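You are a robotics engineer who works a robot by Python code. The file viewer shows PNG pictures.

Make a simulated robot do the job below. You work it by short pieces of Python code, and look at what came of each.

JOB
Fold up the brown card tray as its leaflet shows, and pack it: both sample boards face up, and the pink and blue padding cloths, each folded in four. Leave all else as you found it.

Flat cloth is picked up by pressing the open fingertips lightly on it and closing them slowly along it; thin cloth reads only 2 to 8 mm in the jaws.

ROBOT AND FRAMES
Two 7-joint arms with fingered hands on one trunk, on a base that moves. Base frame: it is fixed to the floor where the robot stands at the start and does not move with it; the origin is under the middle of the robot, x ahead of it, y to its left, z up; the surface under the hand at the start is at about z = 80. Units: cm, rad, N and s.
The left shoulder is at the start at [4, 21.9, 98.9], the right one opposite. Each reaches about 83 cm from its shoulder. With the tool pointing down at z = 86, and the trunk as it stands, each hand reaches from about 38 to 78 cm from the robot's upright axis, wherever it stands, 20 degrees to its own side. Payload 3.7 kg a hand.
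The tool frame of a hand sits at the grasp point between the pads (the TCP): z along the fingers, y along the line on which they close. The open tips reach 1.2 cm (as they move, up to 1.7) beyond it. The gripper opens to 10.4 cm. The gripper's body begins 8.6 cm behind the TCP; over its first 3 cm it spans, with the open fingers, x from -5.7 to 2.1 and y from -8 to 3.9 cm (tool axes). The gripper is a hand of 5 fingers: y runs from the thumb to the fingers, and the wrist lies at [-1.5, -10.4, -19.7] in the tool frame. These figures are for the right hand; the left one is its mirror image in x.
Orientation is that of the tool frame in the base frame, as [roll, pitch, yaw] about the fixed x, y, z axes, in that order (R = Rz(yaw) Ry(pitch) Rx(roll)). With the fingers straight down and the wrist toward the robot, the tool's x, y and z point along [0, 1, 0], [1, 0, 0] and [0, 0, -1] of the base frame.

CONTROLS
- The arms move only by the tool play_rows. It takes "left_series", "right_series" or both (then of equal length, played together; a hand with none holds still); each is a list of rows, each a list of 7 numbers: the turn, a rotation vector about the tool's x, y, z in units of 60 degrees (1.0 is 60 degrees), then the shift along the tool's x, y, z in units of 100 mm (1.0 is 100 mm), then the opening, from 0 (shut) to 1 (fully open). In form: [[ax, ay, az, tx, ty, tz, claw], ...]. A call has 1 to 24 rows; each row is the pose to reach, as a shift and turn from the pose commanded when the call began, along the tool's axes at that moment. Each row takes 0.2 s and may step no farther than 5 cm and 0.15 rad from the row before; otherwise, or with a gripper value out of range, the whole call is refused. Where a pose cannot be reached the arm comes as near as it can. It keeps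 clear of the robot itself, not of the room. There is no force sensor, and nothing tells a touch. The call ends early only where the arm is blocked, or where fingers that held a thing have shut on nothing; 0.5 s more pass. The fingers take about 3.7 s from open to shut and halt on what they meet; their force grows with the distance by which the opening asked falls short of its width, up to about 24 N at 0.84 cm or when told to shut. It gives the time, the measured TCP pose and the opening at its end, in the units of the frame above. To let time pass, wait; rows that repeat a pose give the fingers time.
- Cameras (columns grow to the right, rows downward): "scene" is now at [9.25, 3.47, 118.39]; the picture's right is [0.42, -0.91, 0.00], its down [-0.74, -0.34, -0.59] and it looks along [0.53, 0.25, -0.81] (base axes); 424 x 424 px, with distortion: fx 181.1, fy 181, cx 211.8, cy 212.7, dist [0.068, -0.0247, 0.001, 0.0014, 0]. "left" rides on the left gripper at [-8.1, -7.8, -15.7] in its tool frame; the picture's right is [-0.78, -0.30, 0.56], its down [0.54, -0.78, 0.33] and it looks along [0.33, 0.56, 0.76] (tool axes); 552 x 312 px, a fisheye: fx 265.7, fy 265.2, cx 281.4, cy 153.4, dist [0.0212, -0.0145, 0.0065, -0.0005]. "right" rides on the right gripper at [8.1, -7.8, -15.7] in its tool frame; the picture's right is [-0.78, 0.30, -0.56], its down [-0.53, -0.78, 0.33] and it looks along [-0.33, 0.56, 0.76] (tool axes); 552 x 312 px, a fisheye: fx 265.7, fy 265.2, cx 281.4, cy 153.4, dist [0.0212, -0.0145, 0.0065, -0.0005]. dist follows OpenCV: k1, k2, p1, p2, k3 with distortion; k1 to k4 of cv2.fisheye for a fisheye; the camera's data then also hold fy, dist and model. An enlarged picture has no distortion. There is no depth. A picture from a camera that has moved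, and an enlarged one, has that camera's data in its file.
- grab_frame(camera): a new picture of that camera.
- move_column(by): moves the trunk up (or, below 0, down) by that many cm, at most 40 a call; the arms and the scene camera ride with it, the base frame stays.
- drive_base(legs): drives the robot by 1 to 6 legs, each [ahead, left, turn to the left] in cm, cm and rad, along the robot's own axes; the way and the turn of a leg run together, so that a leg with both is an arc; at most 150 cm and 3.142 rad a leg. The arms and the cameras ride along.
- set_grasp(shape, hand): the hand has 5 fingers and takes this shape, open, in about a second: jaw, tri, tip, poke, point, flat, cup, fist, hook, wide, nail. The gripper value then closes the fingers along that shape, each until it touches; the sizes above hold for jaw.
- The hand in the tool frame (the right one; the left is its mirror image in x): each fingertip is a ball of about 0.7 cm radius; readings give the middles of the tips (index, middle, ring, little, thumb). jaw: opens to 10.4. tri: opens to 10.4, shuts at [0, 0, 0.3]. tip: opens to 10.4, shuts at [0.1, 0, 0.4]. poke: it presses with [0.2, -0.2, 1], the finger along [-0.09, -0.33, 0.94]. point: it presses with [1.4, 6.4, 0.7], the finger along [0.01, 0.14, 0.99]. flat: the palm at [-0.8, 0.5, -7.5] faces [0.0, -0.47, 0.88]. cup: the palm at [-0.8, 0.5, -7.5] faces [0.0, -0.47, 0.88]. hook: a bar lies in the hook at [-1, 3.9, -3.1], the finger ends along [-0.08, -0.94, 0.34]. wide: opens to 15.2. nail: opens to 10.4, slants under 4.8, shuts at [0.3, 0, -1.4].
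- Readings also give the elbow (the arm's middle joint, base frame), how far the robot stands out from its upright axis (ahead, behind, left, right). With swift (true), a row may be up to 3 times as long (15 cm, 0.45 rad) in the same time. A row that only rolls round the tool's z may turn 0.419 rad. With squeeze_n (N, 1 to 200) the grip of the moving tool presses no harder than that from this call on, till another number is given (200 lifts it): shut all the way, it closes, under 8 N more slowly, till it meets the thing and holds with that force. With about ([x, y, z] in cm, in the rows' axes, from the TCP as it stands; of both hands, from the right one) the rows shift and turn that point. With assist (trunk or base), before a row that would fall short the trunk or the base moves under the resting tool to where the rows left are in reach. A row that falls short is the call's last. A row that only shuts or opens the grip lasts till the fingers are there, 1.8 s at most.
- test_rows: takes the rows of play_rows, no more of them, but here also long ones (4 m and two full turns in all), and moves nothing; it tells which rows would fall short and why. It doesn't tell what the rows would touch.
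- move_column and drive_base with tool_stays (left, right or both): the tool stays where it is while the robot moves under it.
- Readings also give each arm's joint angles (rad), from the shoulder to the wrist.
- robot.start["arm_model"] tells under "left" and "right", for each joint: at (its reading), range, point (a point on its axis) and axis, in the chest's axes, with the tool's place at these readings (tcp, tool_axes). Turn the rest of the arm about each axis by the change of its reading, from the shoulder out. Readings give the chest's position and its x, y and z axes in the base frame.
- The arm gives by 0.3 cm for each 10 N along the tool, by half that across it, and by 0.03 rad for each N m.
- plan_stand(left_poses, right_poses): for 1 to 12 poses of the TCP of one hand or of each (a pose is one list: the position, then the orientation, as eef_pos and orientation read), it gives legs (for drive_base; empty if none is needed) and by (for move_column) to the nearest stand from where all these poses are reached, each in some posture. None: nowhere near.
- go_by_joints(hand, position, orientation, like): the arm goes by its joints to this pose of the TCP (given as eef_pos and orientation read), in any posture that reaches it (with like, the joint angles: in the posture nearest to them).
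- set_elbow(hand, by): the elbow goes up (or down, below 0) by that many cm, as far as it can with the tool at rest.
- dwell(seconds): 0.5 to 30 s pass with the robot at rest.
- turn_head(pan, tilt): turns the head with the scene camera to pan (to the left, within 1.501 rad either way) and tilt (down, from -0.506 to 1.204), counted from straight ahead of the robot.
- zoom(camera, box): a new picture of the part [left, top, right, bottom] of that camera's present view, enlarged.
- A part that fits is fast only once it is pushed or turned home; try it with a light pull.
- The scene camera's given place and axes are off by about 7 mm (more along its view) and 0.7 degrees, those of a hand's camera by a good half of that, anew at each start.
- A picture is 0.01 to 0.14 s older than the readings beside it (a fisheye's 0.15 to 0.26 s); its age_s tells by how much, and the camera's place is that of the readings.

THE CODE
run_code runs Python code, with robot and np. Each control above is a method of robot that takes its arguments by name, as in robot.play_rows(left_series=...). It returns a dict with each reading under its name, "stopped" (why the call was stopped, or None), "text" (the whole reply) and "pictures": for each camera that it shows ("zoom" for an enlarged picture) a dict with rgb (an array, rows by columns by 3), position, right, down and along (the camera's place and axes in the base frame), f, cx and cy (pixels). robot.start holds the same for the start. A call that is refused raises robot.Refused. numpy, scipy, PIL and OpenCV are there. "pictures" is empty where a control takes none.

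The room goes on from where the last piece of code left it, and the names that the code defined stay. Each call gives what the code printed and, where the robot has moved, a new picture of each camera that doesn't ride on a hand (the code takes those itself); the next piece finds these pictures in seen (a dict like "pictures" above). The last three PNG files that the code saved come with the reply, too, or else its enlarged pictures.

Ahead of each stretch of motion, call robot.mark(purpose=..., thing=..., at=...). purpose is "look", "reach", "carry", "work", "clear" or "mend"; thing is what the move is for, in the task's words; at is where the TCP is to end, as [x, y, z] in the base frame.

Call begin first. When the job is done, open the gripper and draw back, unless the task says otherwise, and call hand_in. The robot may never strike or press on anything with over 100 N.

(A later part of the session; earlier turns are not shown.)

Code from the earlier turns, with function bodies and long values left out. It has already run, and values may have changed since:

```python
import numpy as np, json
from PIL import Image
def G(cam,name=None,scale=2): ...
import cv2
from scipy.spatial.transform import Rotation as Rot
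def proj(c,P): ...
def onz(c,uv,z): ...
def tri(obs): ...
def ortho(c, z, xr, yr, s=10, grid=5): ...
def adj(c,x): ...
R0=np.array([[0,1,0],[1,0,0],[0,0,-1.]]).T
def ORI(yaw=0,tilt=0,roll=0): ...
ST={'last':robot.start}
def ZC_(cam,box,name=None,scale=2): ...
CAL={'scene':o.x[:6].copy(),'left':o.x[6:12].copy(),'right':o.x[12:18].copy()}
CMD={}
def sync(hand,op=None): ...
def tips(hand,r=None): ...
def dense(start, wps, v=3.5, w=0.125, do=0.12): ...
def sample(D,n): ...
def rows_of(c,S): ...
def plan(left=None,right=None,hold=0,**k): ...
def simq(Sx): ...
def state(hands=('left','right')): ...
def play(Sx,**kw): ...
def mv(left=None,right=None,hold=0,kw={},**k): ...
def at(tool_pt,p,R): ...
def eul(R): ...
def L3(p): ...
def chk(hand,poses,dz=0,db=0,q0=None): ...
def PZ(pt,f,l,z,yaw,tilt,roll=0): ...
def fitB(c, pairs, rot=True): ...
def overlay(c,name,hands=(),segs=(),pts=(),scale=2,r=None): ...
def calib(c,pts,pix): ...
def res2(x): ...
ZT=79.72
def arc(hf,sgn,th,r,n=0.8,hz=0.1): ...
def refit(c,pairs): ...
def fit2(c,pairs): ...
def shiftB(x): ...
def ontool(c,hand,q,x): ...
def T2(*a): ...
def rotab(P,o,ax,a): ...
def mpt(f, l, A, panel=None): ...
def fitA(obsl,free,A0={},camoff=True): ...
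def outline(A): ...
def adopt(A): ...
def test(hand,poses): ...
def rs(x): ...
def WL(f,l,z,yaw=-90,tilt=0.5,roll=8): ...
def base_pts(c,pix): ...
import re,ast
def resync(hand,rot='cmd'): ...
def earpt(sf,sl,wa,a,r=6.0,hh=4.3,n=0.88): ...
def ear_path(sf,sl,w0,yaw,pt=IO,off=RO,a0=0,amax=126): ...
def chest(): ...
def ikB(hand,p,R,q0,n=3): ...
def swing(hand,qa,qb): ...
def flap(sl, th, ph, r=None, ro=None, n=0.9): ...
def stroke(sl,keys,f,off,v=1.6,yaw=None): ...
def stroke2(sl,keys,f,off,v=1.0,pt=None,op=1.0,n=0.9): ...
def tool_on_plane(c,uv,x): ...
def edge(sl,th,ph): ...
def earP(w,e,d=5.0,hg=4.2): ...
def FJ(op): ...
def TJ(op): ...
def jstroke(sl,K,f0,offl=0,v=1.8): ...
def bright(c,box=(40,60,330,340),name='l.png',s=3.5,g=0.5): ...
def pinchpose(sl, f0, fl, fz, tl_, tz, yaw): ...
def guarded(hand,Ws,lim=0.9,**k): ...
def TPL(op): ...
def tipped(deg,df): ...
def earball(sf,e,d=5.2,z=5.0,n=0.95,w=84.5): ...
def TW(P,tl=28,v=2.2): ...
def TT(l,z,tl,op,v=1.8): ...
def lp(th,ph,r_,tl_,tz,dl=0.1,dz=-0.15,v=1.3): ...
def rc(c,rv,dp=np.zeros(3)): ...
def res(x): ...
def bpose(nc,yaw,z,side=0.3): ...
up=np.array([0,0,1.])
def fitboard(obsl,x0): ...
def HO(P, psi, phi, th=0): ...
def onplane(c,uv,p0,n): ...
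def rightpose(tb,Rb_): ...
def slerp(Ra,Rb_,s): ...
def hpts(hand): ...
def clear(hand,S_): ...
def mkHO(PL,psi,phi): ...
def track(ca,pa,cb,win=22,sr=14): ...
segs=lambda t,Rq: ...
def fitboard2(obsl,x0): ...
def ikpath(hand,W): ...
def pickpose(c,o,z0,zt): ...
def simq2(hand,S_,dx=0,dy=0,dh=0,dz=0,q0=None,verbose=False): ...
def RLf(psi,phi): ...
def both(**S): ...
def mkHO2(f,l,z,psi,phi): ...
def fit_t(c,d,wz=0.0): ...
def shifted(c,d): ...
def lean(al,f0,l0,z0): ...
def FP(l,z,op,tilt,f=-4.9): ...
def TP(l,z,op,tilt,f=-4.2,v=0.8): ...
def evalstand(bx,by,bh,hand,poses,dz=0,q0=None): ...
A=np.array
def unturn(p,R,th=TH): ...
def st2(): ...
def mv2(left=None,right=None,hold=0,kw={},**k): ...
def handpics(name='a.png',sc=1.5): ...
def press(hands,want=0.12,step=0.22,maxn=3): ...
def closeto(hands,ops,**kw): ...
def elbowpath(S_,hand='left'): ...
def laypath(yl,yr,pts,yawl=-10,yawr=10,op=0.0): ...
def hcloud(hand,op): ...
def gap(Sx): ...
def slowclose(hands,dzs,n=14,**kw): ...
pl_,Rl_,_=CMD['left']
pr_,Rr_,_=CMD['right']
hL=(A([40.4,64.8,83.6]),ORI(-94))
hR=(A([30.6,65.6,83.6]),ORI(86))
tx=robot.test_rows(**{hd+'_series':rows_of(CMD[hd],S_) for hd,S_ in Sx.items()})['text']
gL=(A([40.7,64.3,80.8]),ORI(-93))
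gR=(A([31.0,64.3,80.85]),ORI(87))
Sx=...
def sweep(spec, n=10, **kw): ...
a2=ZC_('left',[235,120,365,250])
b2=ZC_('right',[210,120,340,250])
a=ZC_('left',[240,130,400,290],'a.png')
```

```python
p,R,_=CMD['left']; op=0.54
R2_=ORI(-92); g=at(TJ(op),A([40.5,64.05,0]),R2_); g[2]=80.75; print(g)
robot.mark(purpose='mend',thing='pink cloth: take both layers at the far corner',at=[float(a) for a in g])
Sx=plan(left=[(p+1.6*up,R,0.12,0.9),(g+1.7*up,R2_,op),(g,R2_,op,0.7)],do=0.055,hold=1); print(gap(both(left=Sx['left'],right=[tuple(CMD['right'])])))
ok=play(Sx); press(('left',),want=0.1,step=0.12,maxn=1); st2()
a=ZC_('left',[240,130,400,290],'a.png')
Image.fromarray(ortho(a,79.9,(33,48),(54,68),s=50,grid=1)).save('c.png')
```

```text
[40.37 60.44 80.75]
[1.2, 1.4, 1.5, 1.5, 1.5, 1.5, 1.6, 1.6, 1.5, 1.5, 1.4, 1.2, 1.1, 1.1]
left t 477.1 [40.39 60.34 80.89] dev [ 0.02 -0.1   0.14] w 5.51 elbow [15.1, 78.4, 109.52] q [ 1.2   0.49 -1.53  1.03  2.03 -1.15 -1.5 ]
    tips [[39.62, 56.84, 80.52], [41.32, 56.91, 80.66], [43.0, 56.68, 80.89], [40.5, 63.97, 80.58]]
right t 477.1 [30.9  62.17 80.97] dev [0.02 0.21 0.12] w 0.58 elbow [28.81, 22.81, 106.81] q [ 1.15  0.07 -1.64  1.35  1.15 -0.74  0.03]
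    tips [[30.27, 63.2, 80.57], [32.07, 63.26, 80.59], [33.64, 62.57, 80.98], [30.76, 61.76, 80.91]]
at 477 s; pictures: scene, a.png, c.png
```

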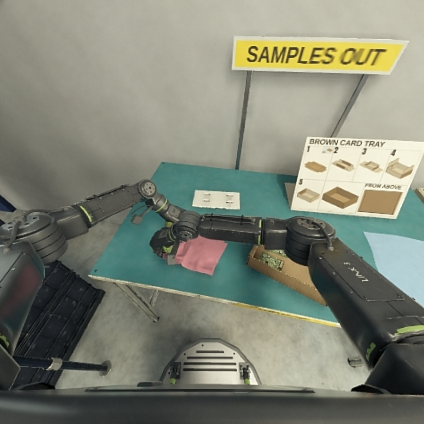

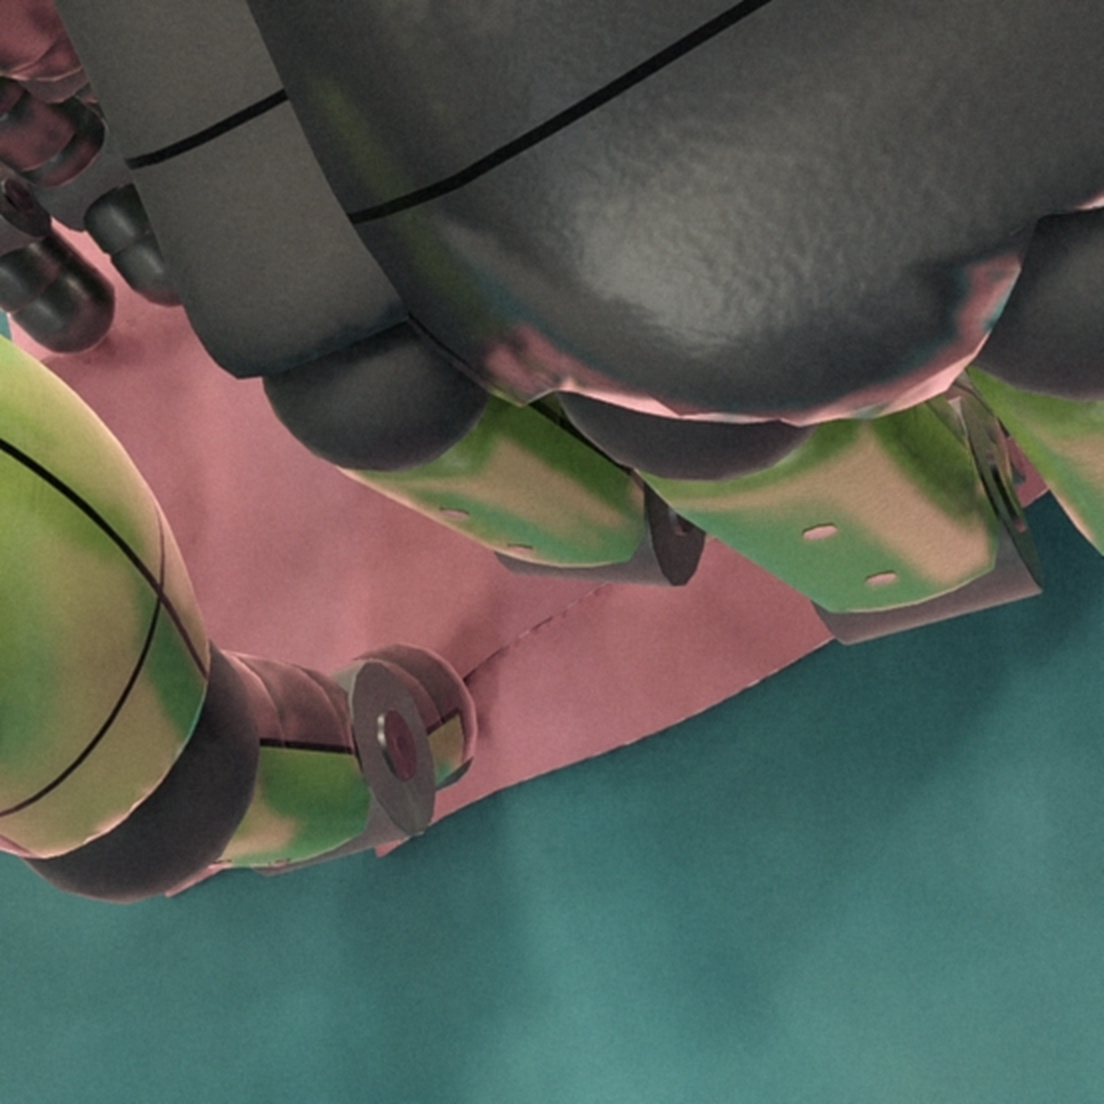

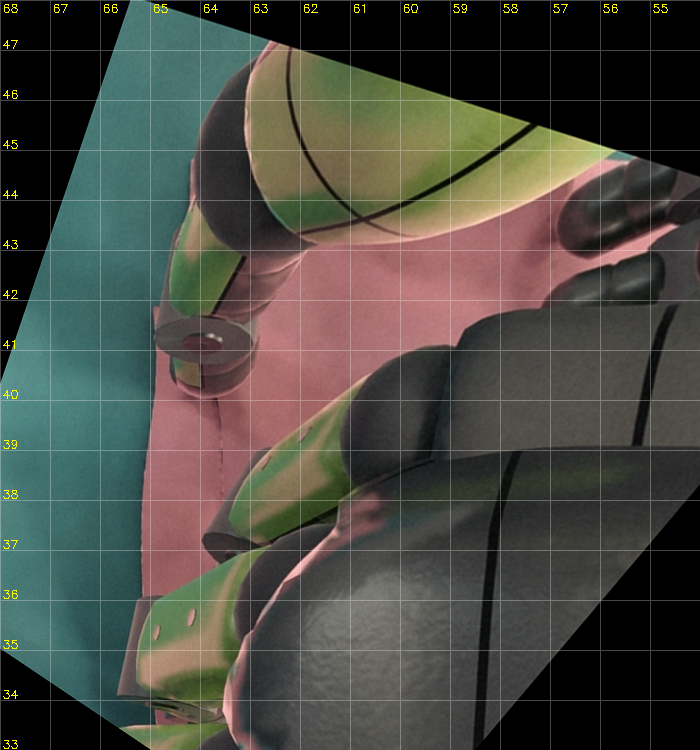

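```python
a,b=handpics('a.png',1.6)
c=adj(G('scene'),CAL['scene']); Image.fromarray(c['rgb']).resize((848,848),Image.LANCZOS).save('s.png')
st2()
```

```text
left t 477.1 [40.39 60.34 80.89] dev [ 0.02 -0.1   0.14] w 5.51 elbow [15.1, 78.4, 109.52] q [ 1.2   0.49 -1.53  1.03  2.03 -1.15 -1.5 ]
    tips [[39.62, 56.84, 80.52], [41.32, 56.91, 80.66], [43.0, 56.68, 80.89], [40.5, 63.97, 80.58]]
right t 477.1 [30.9  62.17 80.97] dev [0.02 0.21 0.12] w 0.58 elbow [28.81, 22.81, 106.81] q [ 1.15  0.07 -1.64  1.35  1.15 -0.74  0.03]
    tips [[30.27, 63.2, 80.57], [32.07, 63.26, 80.59], [33.64, 62.57, 80.98], [30.76, 61.76, 80.91]]
at 477 s; pictures: a.png, s.png
```

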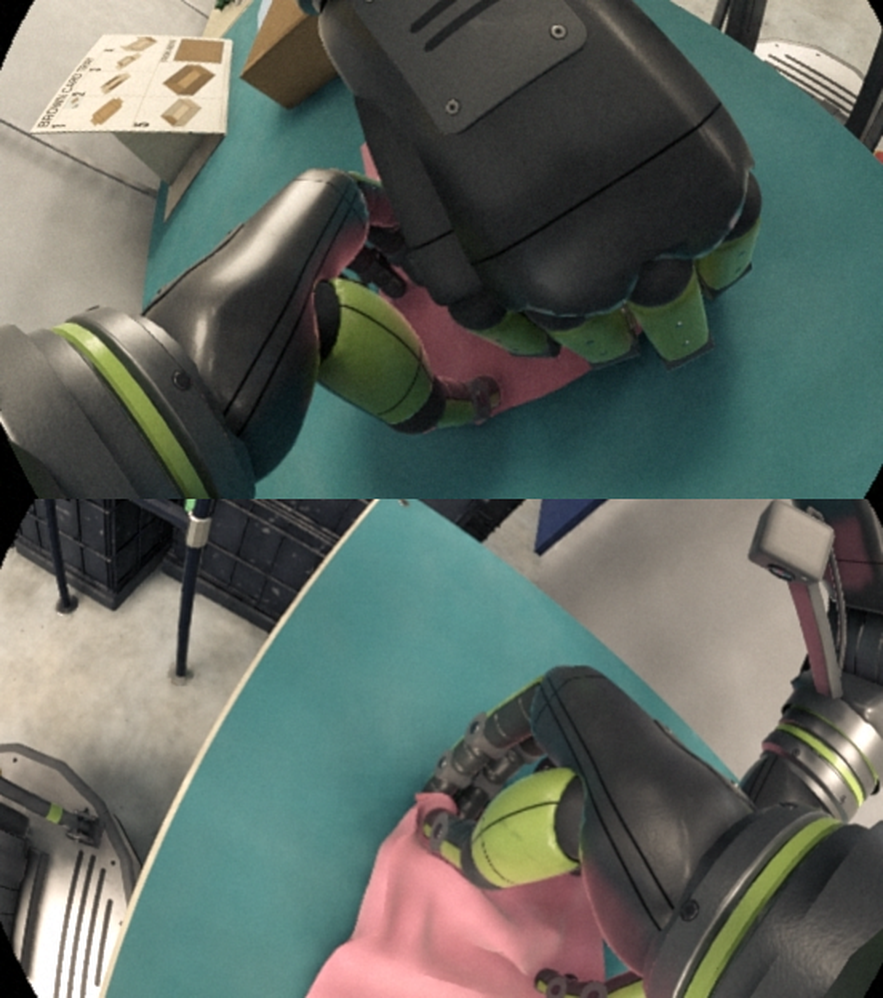

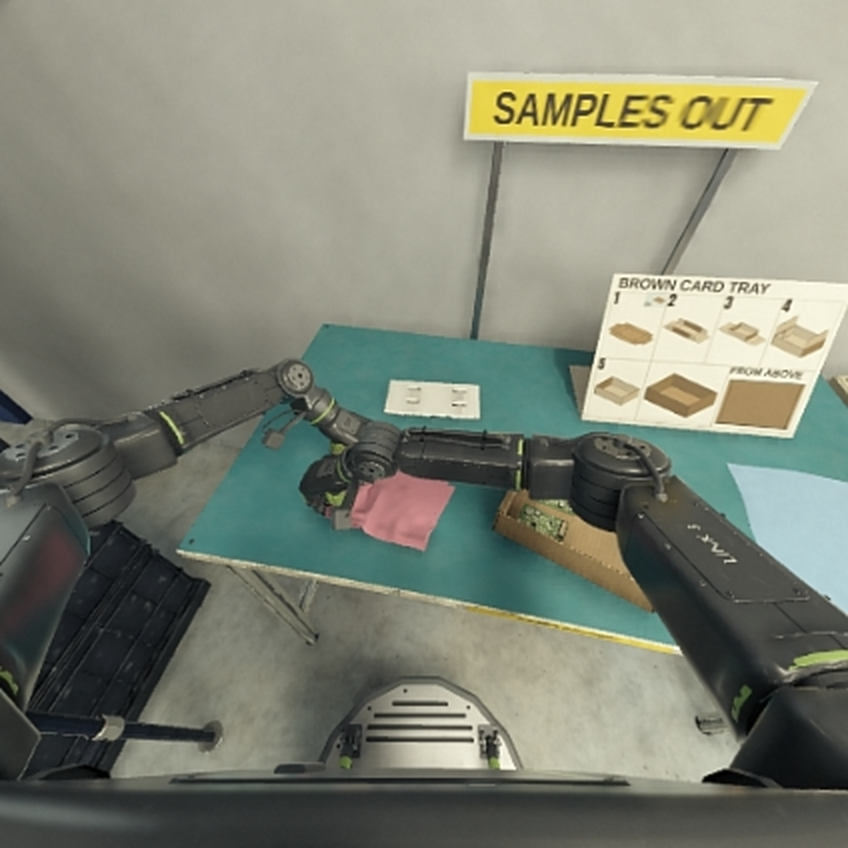

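```python
p,R,o=CMD['left']; e=p+R[:,1]*5.2*o
robot.mark(purpose='reach',thing='pink padding cloth, far corner of the short edge',at=[float(x) for x in e])
ok=sweep({'left':1},squeeze_n=15); print(ok); st2()
a,b=handpics('a.png',1.6)
```

```text
True
left t 479.4 [40.21 57.68 80.87] dev [-0.07  0.04  0.12] w 1.42 elbow [15.59, 77.6, 109.18] q [ 1.19  0.46 -1.53  1.07  2.   -1.12 -1.43]
    tips [[39.63, 56.54, 80.63], [41.26, 56.48, 80.58], [43.07, 56.58, 80.8], [40.08, 58.12, 81.05]]
right t 479.4 [30.96 62.13 80.98] dev [0.08 0.17 0.13] w 0.58 elbow [28.81, 22.81, 106.81] q [ 1.15  0.07 -1.64  1.35  1.15 -0.74  0.03]
    tips [[30.34, 63.16, 80.58], [32.13, 63.22, 80.6], [33.7, 62.53, 80.99], [30.82, 61.72, 80.92]]
at 479 s; pictures: scene, a.png
```

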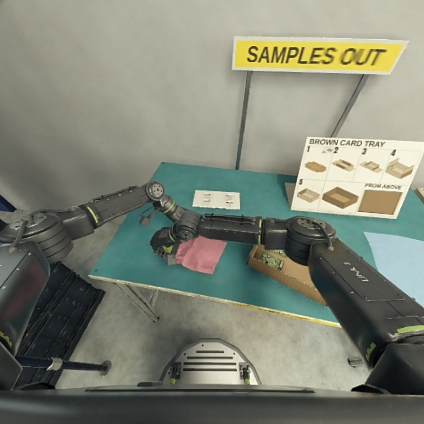

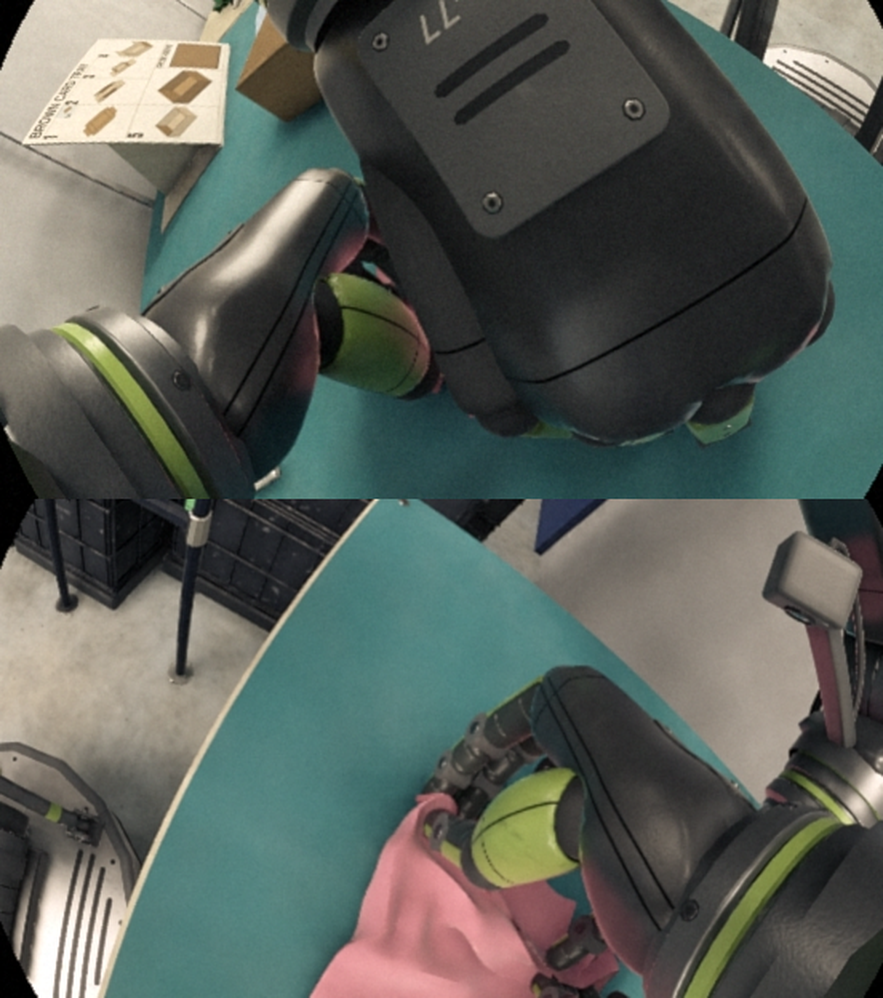

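```python
z=ZC_('right',[280,200,420,312],'z1.png')
z2=ZC_('scene',[140,210,250,290],'z2.png')
z3=ZC_('left',[190,120,330,260],'z3.png')
```

```text
at 479 s; pictures: z1.png, z2.png, z3.png
```

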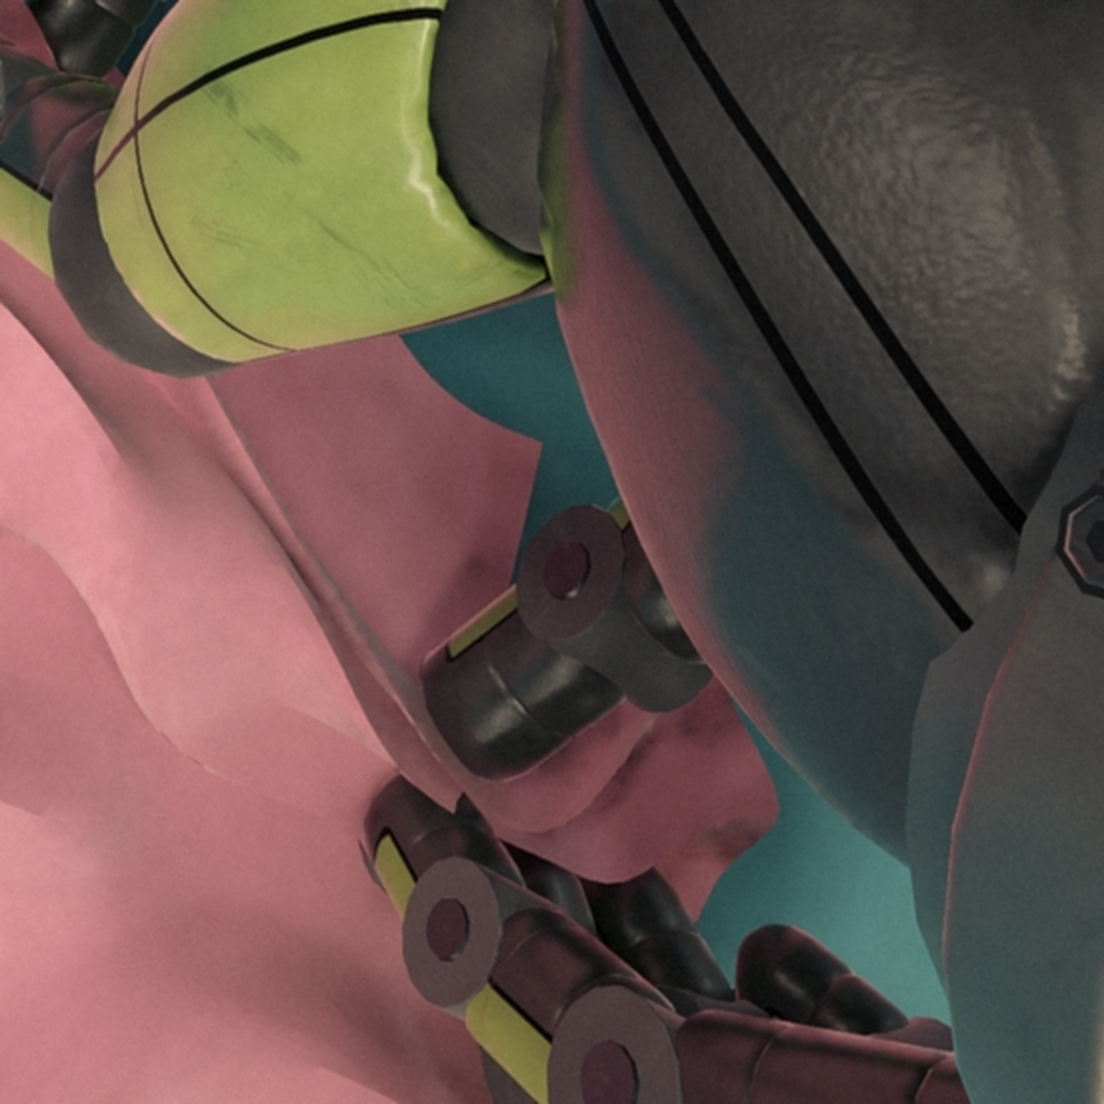

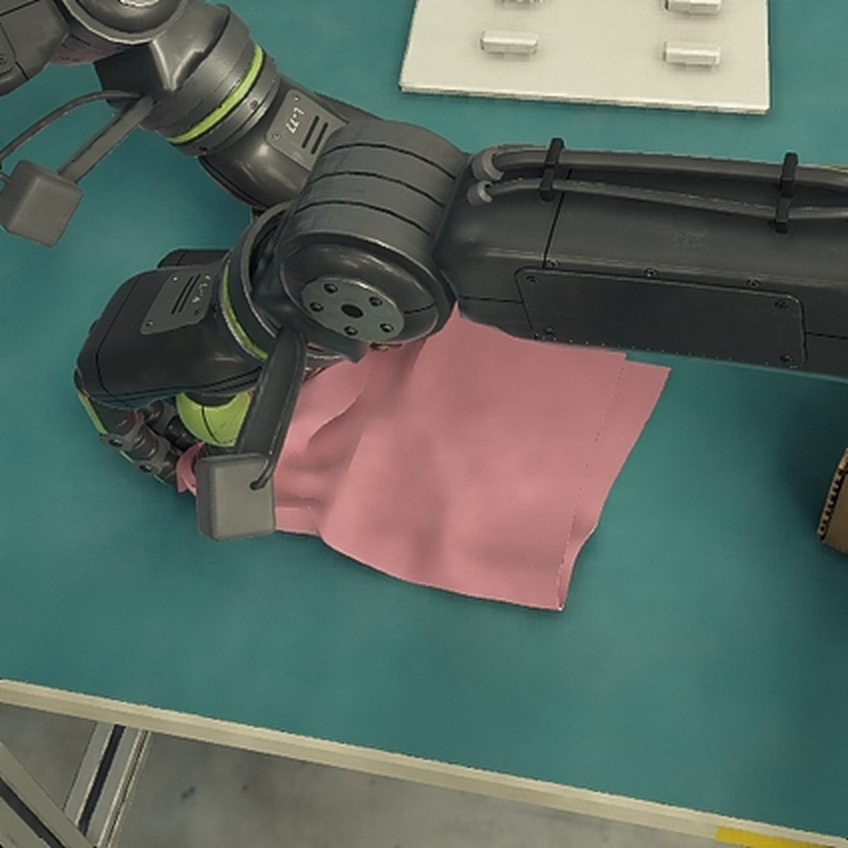

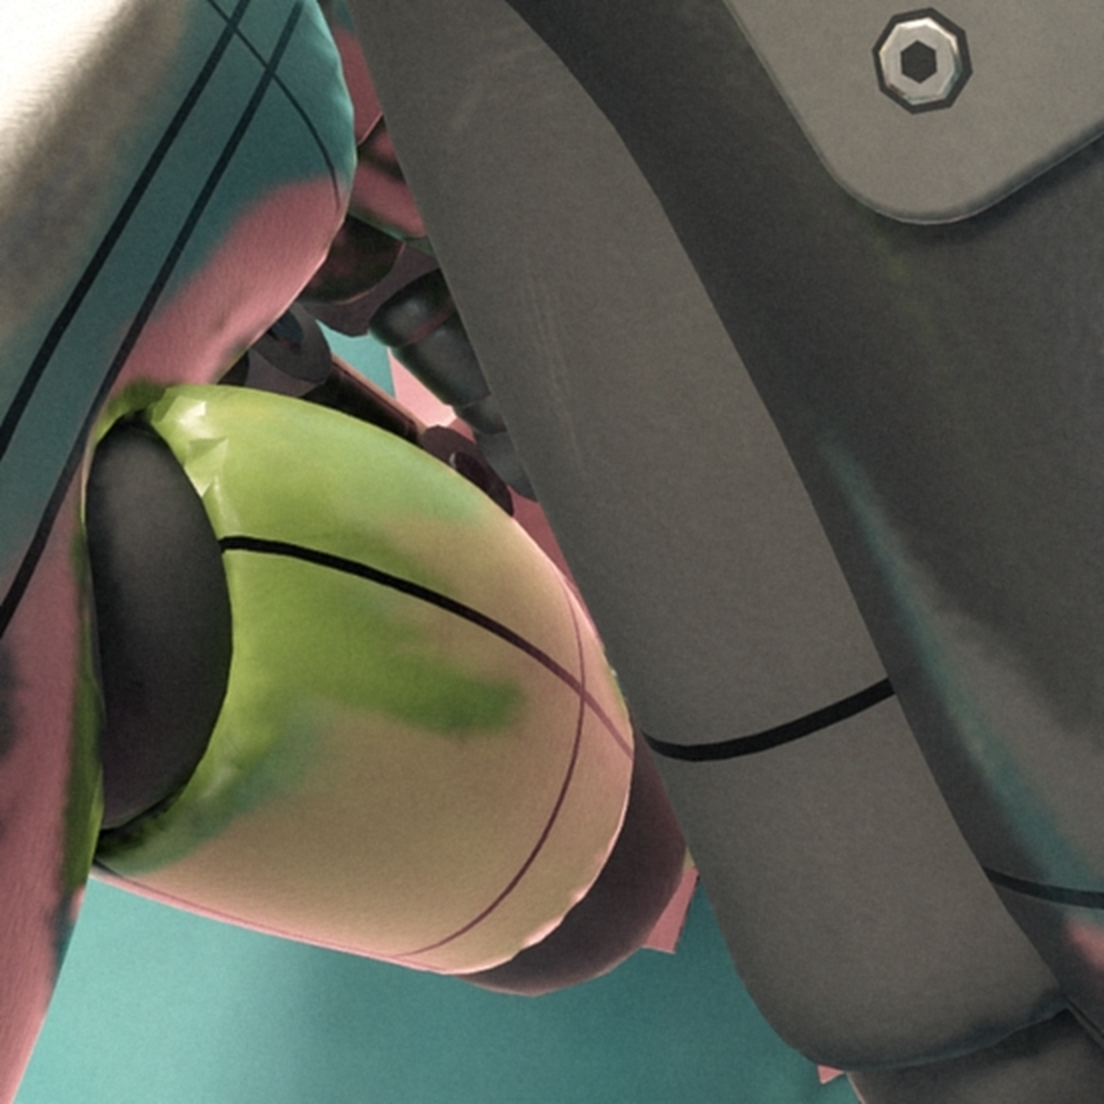

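```python
pl,Rl,_=CMD['left']; pr,Rr,_=CMD['right']
L=[(pl+A([0,0,1.0]),Rl,0,0.8),(pl+A([0,-0.7,4.5]),Rl,0,1.4)]
Rr_=[(pr+A([0,0,1.3]),Rr,0,1.0),(pr+A([0,-3.0,7.0]),Rr,0,2.2)]
Sx=plan(left=L,right=Rr_); print(len(Sx['left']),gap(Sx))
robot.mark(purpose='carry',thing='pink padding cloth',at=[float(x) for x in L[-1][0]])
play(Sx); st2()
a,b=handpics('a.png',1.6); z2=ZC_('scene',[140,200,250,290],'z2.png')
```

```text
5 [1.2, 1.2, 1.2, 1.5, 1.3]
left t 480.8 [40.2  56.8  85.28] dev [-0.08 -0.14  0.03] w 0.61 elbow [15.61, 78.8, 111.6] q [ 1.27  0.5  -1.54  1.18  2.01 -1.14 -1.32]
    tips [[39.52, 55.64, 84.84], [41.23, 55.75, 84.89], [43.01, 56.08, 85.27], [39.98, 57.14, 85.2]]
right t 480.8 [30.8  59.09 87.94] dev [-0.08  0.13  0.09] w 0.35 elbow [30.81, 19.08, 110.61] q [ 1.27  0.2  -1.6   1.59  1.19 -0.85  0.13]
    tips [[30.19, 60.02, 87.48], [32.06, 59.89, 87.52], [33.52, 59.21, 87.92], [30.87, 58.63, 87.87]]
at 482 s; pictures: scene, a.png, z2.png
```

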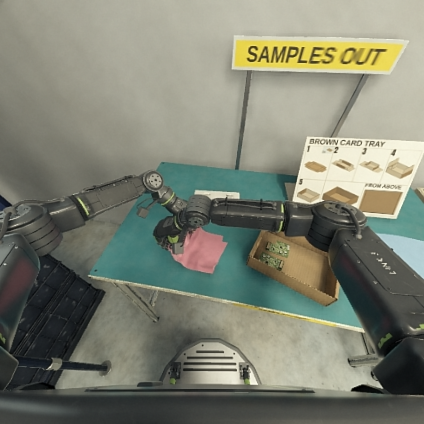

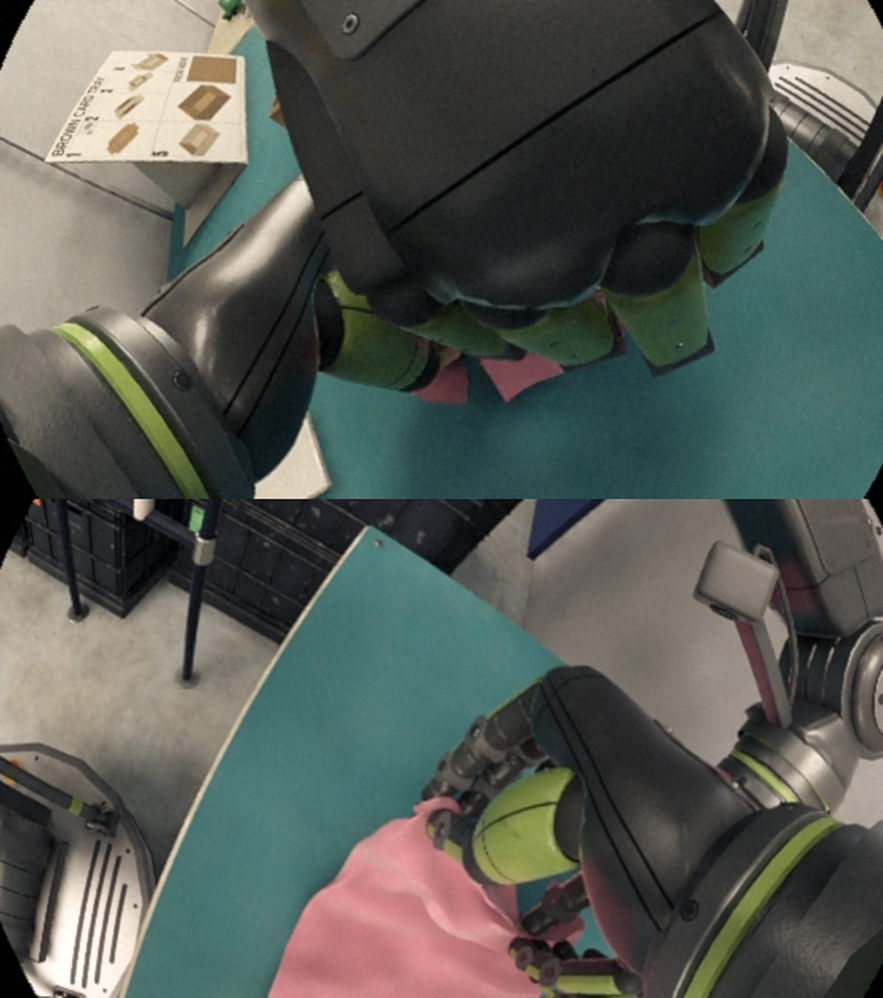

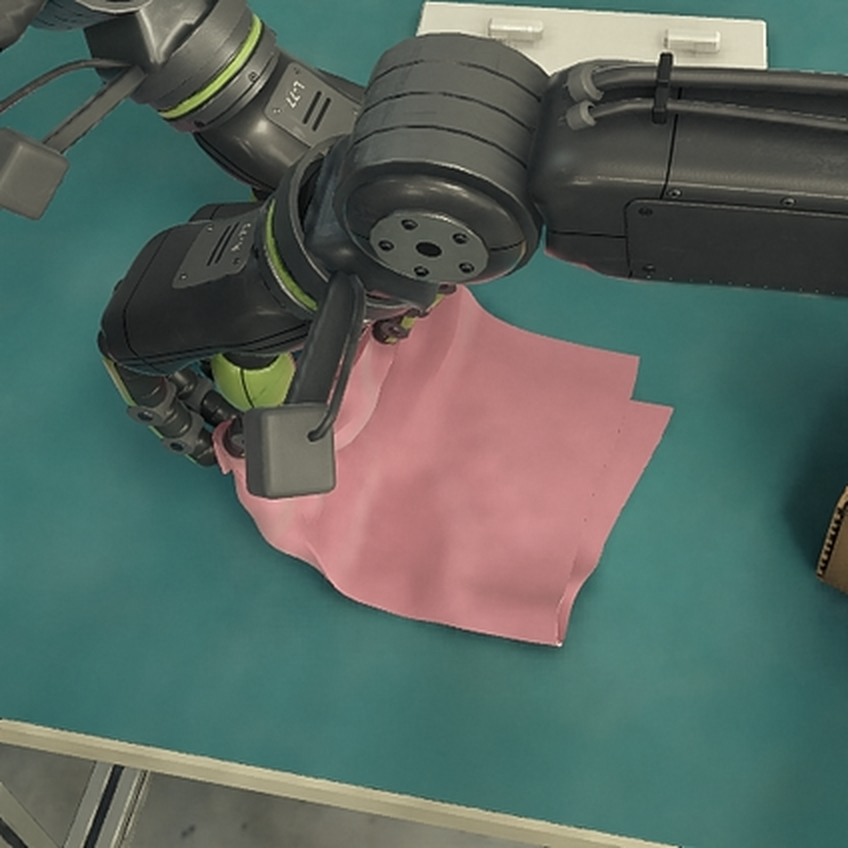

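```python
z=ZC_('right',[280,200,420,312],'z1.png')
z3=ZC_('left',[230,170,380,290],'z3.png')
# where would the corner in the left picture lie if on the table / at other heights
for uv in [(505/1.6,401/1.6),(467/1.6,403/1.6)]:
    print([onz(a,uv,zz).round(1).tolist() for zz in (79.8,82,84,85)])
```

```text
[[41.9, 60.0, 79.8], [41.0, 60.5, 82.0], [40.1, 61.0, 84.0], [39.6, 61.2, 85.0]]
[[44.2, 59.0, 79.8], [43.0, 59.6, 82.0], [41.9, 60.2, 84.0], [41.4, 60.5, 85.0]]
at 487 s; pictures: z1.png, z3.png
```

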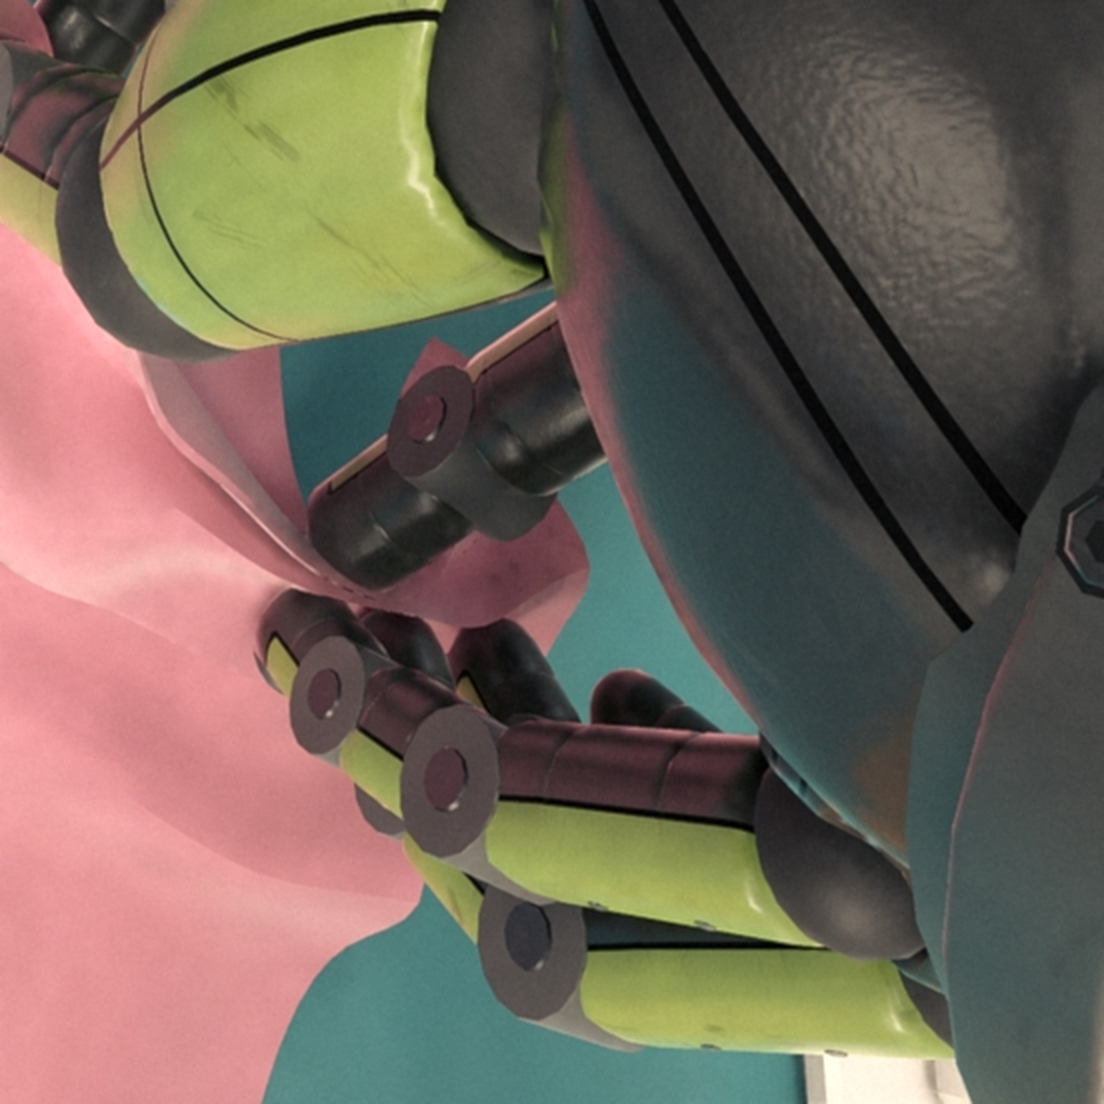

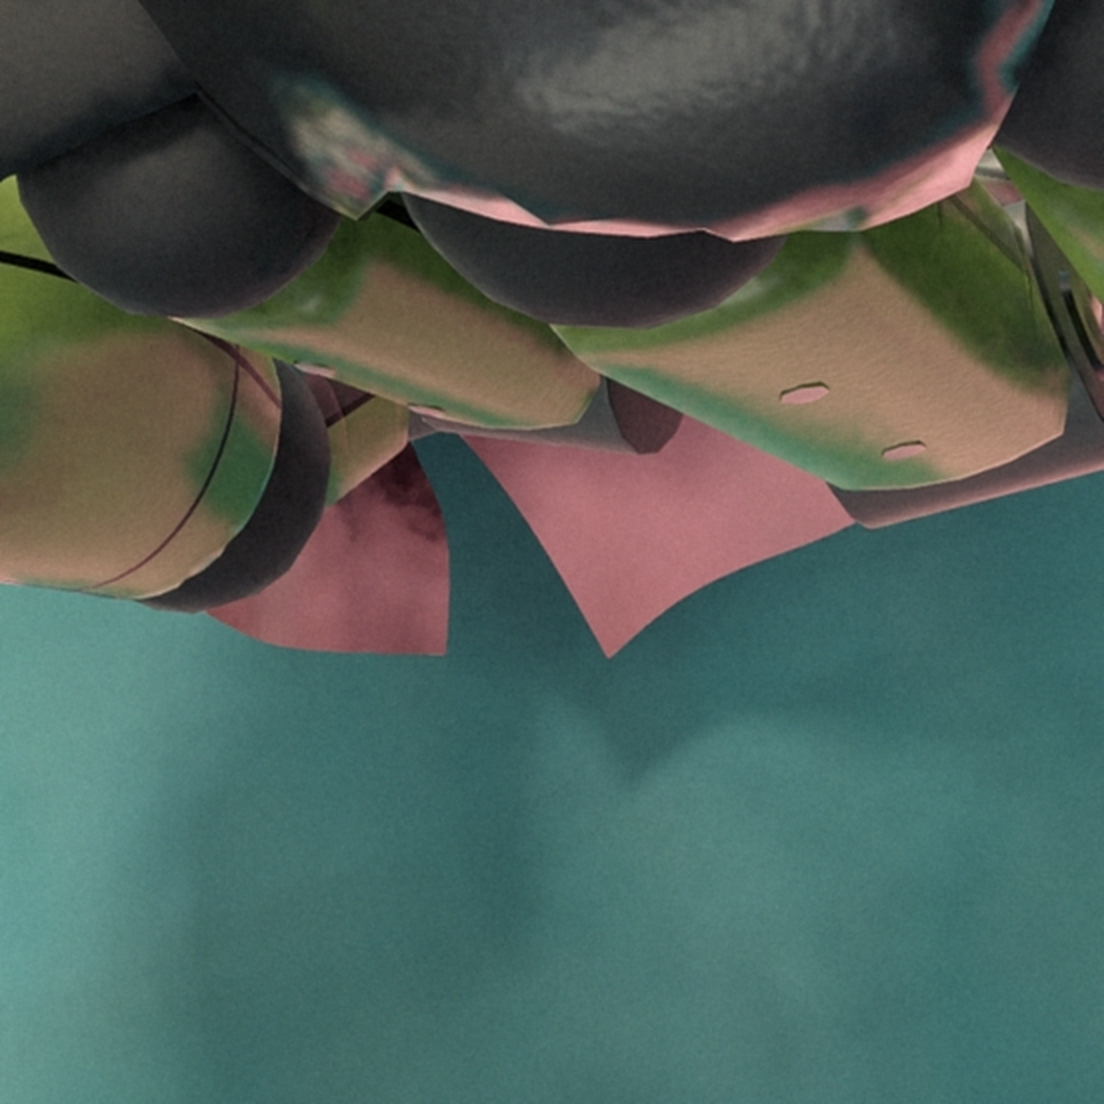

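```python
def zsc(c,name): return c['rgb'].shape[1]/Image.open(name).size[0]
s1=zsc(z,'z1.png'); s3=zsc(z3,'z3.png'); print(s1,s3)
print(tri([(z,(437*s1,340*s1)),(z3,(610*s3,658*s3))]))
print(tri([(z,(437*s1,340*s1)),(z3,(445*s3,654*s3))]))
print(tri([(z,(557*s1,500*s1)),(z3,(445*s3,654*s3))]))
```

```text
0.5 0.5
(array([40.65, 60.61, 84.64]), array([1.02, 1.02]))
(array([41.74, 60.33, 84.5 ]), array([0.17, 0.17]))
(array([42.87, 59.34, 84.67]), array([1.55, 1.55]))
at 487 s; pictures: none, as the robot has not moved
```

```python
im=np.array(Image.open('z1.png').convert('RGB'))
for zz in np.arange(79.8,86,0.75):
    P=onz(z3,(610*s3,658*s3),zz); uv=proj(z,P[None])[0]/s1
    cv2.circle(im,(int(uv[0]),int(uv[1])),5,(255,255,0),2); cv2.putText(im,'%.1f'%zz,(int(uv[0])+8,int(uv[1])),0,0.5,(255,255,255),1)
for zz in (79.8,):
    for uv3 in [(850,522),(720,578),(465,437)]:
        P=onz(z3,A(uv3)*s3,zz); print(P.round(1)); uv=proj(z,P[None])[0]/s1; cv2.circle(im,(int(uv[0]),int(uv[1])),5,(0,255,255),2)
Image.fromarray(im).save('o.png')
```

```text
[38.2 60.1 79.8]
[40.1 60.  79.8]
[42.6 56.6 79.8]
at 487 s; pictures: o.png
```

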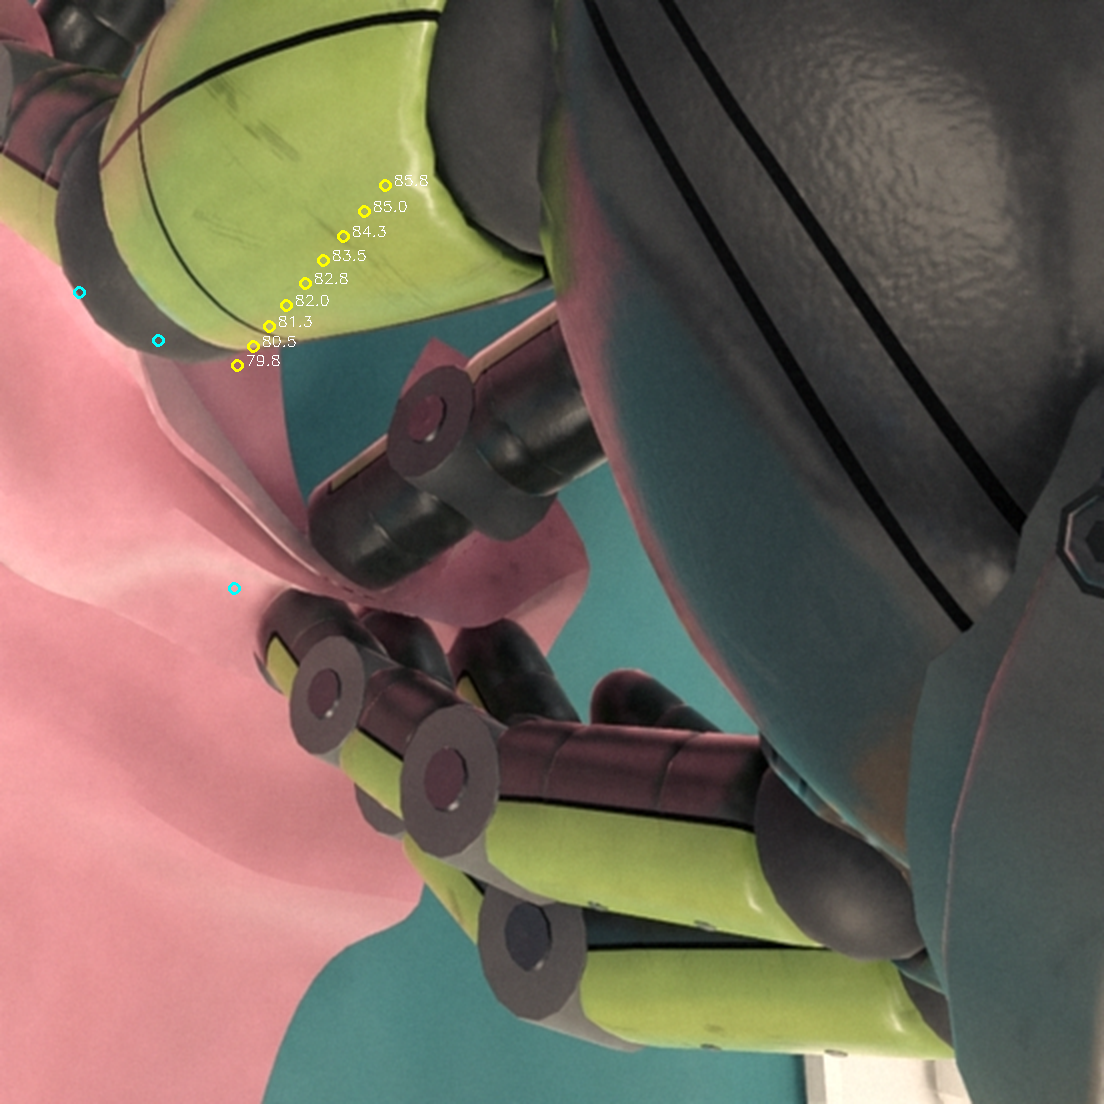

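```python
Image.fromarray(ortho(z2,79.9,(22,50),(36,70),25)).save('o.png')
pl,Rl,_=CMD['left']; pr,Rr,_=CMD['right']
for yaw,tilt,roll in [(-92,30,0),(-80,30,0),(-92,30,-15),(-92,30,15),(-100,30,0),(-92,22,0)]:
    R1=ORI(yaw,tilt,roll); op=0.55
    L=[(at(TJ(0.35),A([40,61.5,85.0]),ORI((yaw-92)/2,tilt/2,roll/2)),ORI((yaw-92)/2,tilt/2,roll/2),0.35),(at(TJ(op),A([39.8,64.5,83.0]),R1),R1,op),(at(TJ(op),A([39.8,64.5,80.6]),R1),R1,op),(at(TJ(op),A([39.3,58.5,80.6]),R1),R1,op)]
    Sx=plan(left=L,right=[(pr+up*1,Rr,0)],do=0.055); print(yaw,tilt,roll,gap(Sx),min(elbowpath(Sx['left']))); simq({'left':Sx['left']})
    C=hcloud('left',op); P=L[2][0]+C[:,:3]@R1.T; print('  lowest',np.sort(P[:,2]-C[:,3])[:8].round(2)-ZT, 'wrist',(L[2][0]+R1@A([1.5,-10.4,-19.7])).round(1))
```

```text
-92 30 0 [1.4, 1.4, 1.0, 0.8, 0.9, 1.2, 0.7, 0.8, 1.7, 1.3, 0.3, 0.9, 0.5] 27.8
left 13 min margin 0.36 at 10 [ 0.86  0.36 -0.83  0.81  1.99 -1.48 -1.73]
  lowest [0.3  2.03 4.11 4.11 4.11 4.11 4.11 5.07] wrist [41.9 80.3 94.5]
-80 30 0 [1.4, 1.4, 1.0, 0.7, 0.7, 1.0, 0.8, 0.6, 1.4, 1.7, 0.9, 1.3, -0.0] 25.1
left 13 min margin 0.61 at 10 [ 0.73  0.45 -0.76  1.05  1.96 -1.25 -1.56]
  lowest [0.3  2.03 4.11 4.11 4.11 4.11 4.11 5.07] wrist [38.5 80.3 94.5]
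-92 30 -15 [1.7, 1.8, 1.7, 1.8, 2.0, 2.2, 2.2, 1.9, 1.5, 1.2, 1.4, 2.4, 2.6] 29.8
left 13 min margin -1.00 at 9 [ 1.03  0.18 -0.92  0.36  1.98 -1.74 -1.76]
  lowest [0.29 1.95 2.91 3.31 3.72 4.12 4.53 5.  ] wrist [46.9 79.5 93.6]
-92 30 15 [1.2, 1.0, 0.4, -0.2, -0.1, 0.4, -0.6, -0.1, 1.0, 0.4, -0.3, 0.7, -0.3] 23.1
left 13 min margin 0.64 at 10 [ 0.66  0.49 -0.73  1.15  1.96 -1.23 -1.77]
  lowest [0.29 1.95 3.67 4.08 4.48 4.78 4.88 5.29] wrist [36.6 80.3 94.3]
-100 30 0 [1.5, 1.3, 1.1, 0.9, 1.1, 1.1, 0.7, 1.0, 1.2, 0.8, -0.4, 0.5, 0.7] 28.8
left 13 min margin 0.07 at 10 [ 0.95  0.28 -0.88  0.6   1.98 -1.64 -1.86]
  lowest [0.3  2.03 4.11 4.11 4.11 4.11 4.11 5.07] wrist [44.  79.8 94.5]
-92 22 0 [1.4, 1.5, 1.2, 0.9, 0.8, 0.8, 1.1, 0.5, 0.7, 1.2, 0.3, 0.8, 0.0] 27.8
left 13 min margin 0.48 at 10 [ 0.88  0.41 -0.94  0.94  1.94 -1.38 -1.62]
  lowest [0.31 2.26 3.22 3.22 3.22 3.22 3.22 5.43] wrist [41.8 78.2 96.6]
at 487 s; pictures: o.png
```

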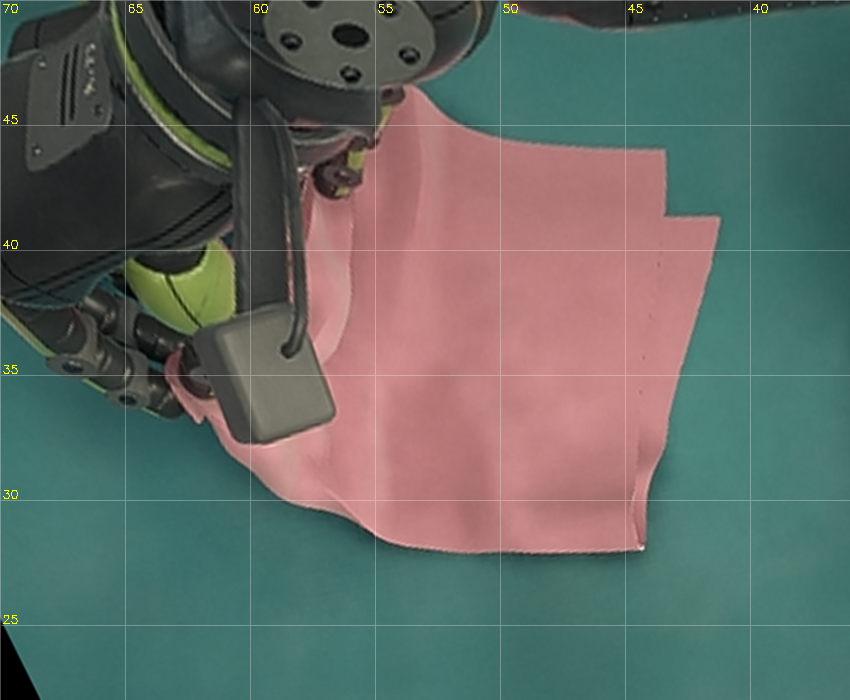

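```python
print(np.degrees(Rot.from_matrix(Rr@R0.T).as_euler('ZYX')))
for yaw,tilt,roll,rr in [(-80,28,-8,0),(-80,28,-8,12),(-80,28,-8,-12),(-75,28,-12,-10),(-75,28,-12,10),(-85,28,-5,-15),(-85,28,-5,15)]:
    R1=ORI(yaw,tilt,roll); op=0.55; Rm=ORI((yaw-92)/2,tilt/2,roll/2)
    L=[(at(TJ(0.35),A([40,61.5,85.0]),Rm),Rm,0.35),(at(TJ(op),A([39.8,64.5,83.0]),R1),R1,op),(at(TJ(op),A([39.8,64.5,80.6]),R1),R1,op),(at(TJ(op),A([39.3,58.5,80.6]),R1),R1,op)]
    Sx=plan(left=L,right=[(pr+up*1,ORI(87,0,rr),0)],do=0.055); print(yaw,tilt,roll,rr,gap(Sx),min(elbowpath(Sx['left']))); simq(Sx)
```

```text
[87.  0.  0.]
-80 28 -8 0 [1.5, 1.6, 1.4, 1.2, 1.3, 1.6, 1.7, 1.7, 2.3, 2.4, 2.1, 2.1, 1.1] 27.9
left 13 min margin 0.46 at 10 [ 0.84  0.38 -0.83  0.86  1.97 -1.39 -1.53]
right 13 min margin 0.56 at 12 [ 1.16  0.18 -1.43  1.59  1.13 -0.99  0.06]
-80 28 -8 12 [1.4, 1.5, 1.1, 0.9, 0.8, 1.1, 1.2, 1.0, 1.6, 1.4, 1.8, 1.1, 0.7] 27.9
left 13 min margin 0.46 at 10 [ 0.84  0.38 -0.83  0.86  1.97 -1.39 -1.53]
right 13 min margin 0.54 at 12 [ 1.13  0.17 -1.36  1.44  1.4  -1.01 -0.1 ]
-80 28 -8 -12 [1.6, 1.6, 1.5, 1.5, 1.5, 1.7, 2.0, 2.1, 2.5, 2.3, 2.3, 2.6, 1.2] 27.9
left 13 min margin 0.46 at 10 [ 0.84  0.38 -0.83  0.86  1.97 -1.39 -1.53]
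right 13 min margin 0.55 at 12 [ 1.16  0.18 -1.48  1.71  0.84 -1.03  0.2 ]
-75 28 -12 -10 [1.6, 1.7, 1.6, 1.6, 1.7, 1.8, 2.1, 2.5, 2.9, 3.0, 2.9, 3.3, 1.7] 28.0
left 13 min margin 0.47 at 10 [ 0.83  0.38 -0.81  0.84  1.97 -1.38 -1.47]
right 13 min margin 0.55 at 12 [ 1.16  0.18 -1.48  1.69  0.89 -1.02  0.18]
-75 28 -12 10 [1.5, 1.6, 1.3, 1.1, 1.1, 1.4, 1.7, 1.6, 2.2, 2.2, 2.6, 1.7, 1.2] 28.0
left 13 min margin 0.47 at 10 [ 0.83  0.38 -0.81  0.84  1.97 -1.38 -1.47]
right 13 min margin 0.54 at 12 [ 1.14  0.17 -1.37  1.46  1.36 -1.   -0.08]
-85 28 -5 -15 [1.6, 1.6, 1.5, 1.4, 1.5, 1.6, 1.9, 1.9, 2.0, 1.7, 1.8, 1.9, 0.9] 27.9
left 13 min margin 0.43 at 10 [ 0.85  0.37 -0.84  0.85  1.98 -1.42 -1.6 ]
right 13 min margin 0.54 at 12 [ 1.16  0.17 -1.5   1.73  0.77 -1.05  0.23]
-85 28 -5 15 [1.4, 1.4, 0.9, 0.7, 0.6, 0.9, 0.6, 0.7, 1.0, 0.6, 1.3, 0.7, 0.3] 27.9
left 13 min margin 0.43 at 10 [ 0.85  0.37 -0.84  0.85  1.98 -1.42 -1.6 ]
right 13 min margin 0.53 at 12 [ 1.12  0.16 -1.34  1.39  1.46 -1.03 -0.14]
at 487 s; pictures: none, as the robot has not moved
```

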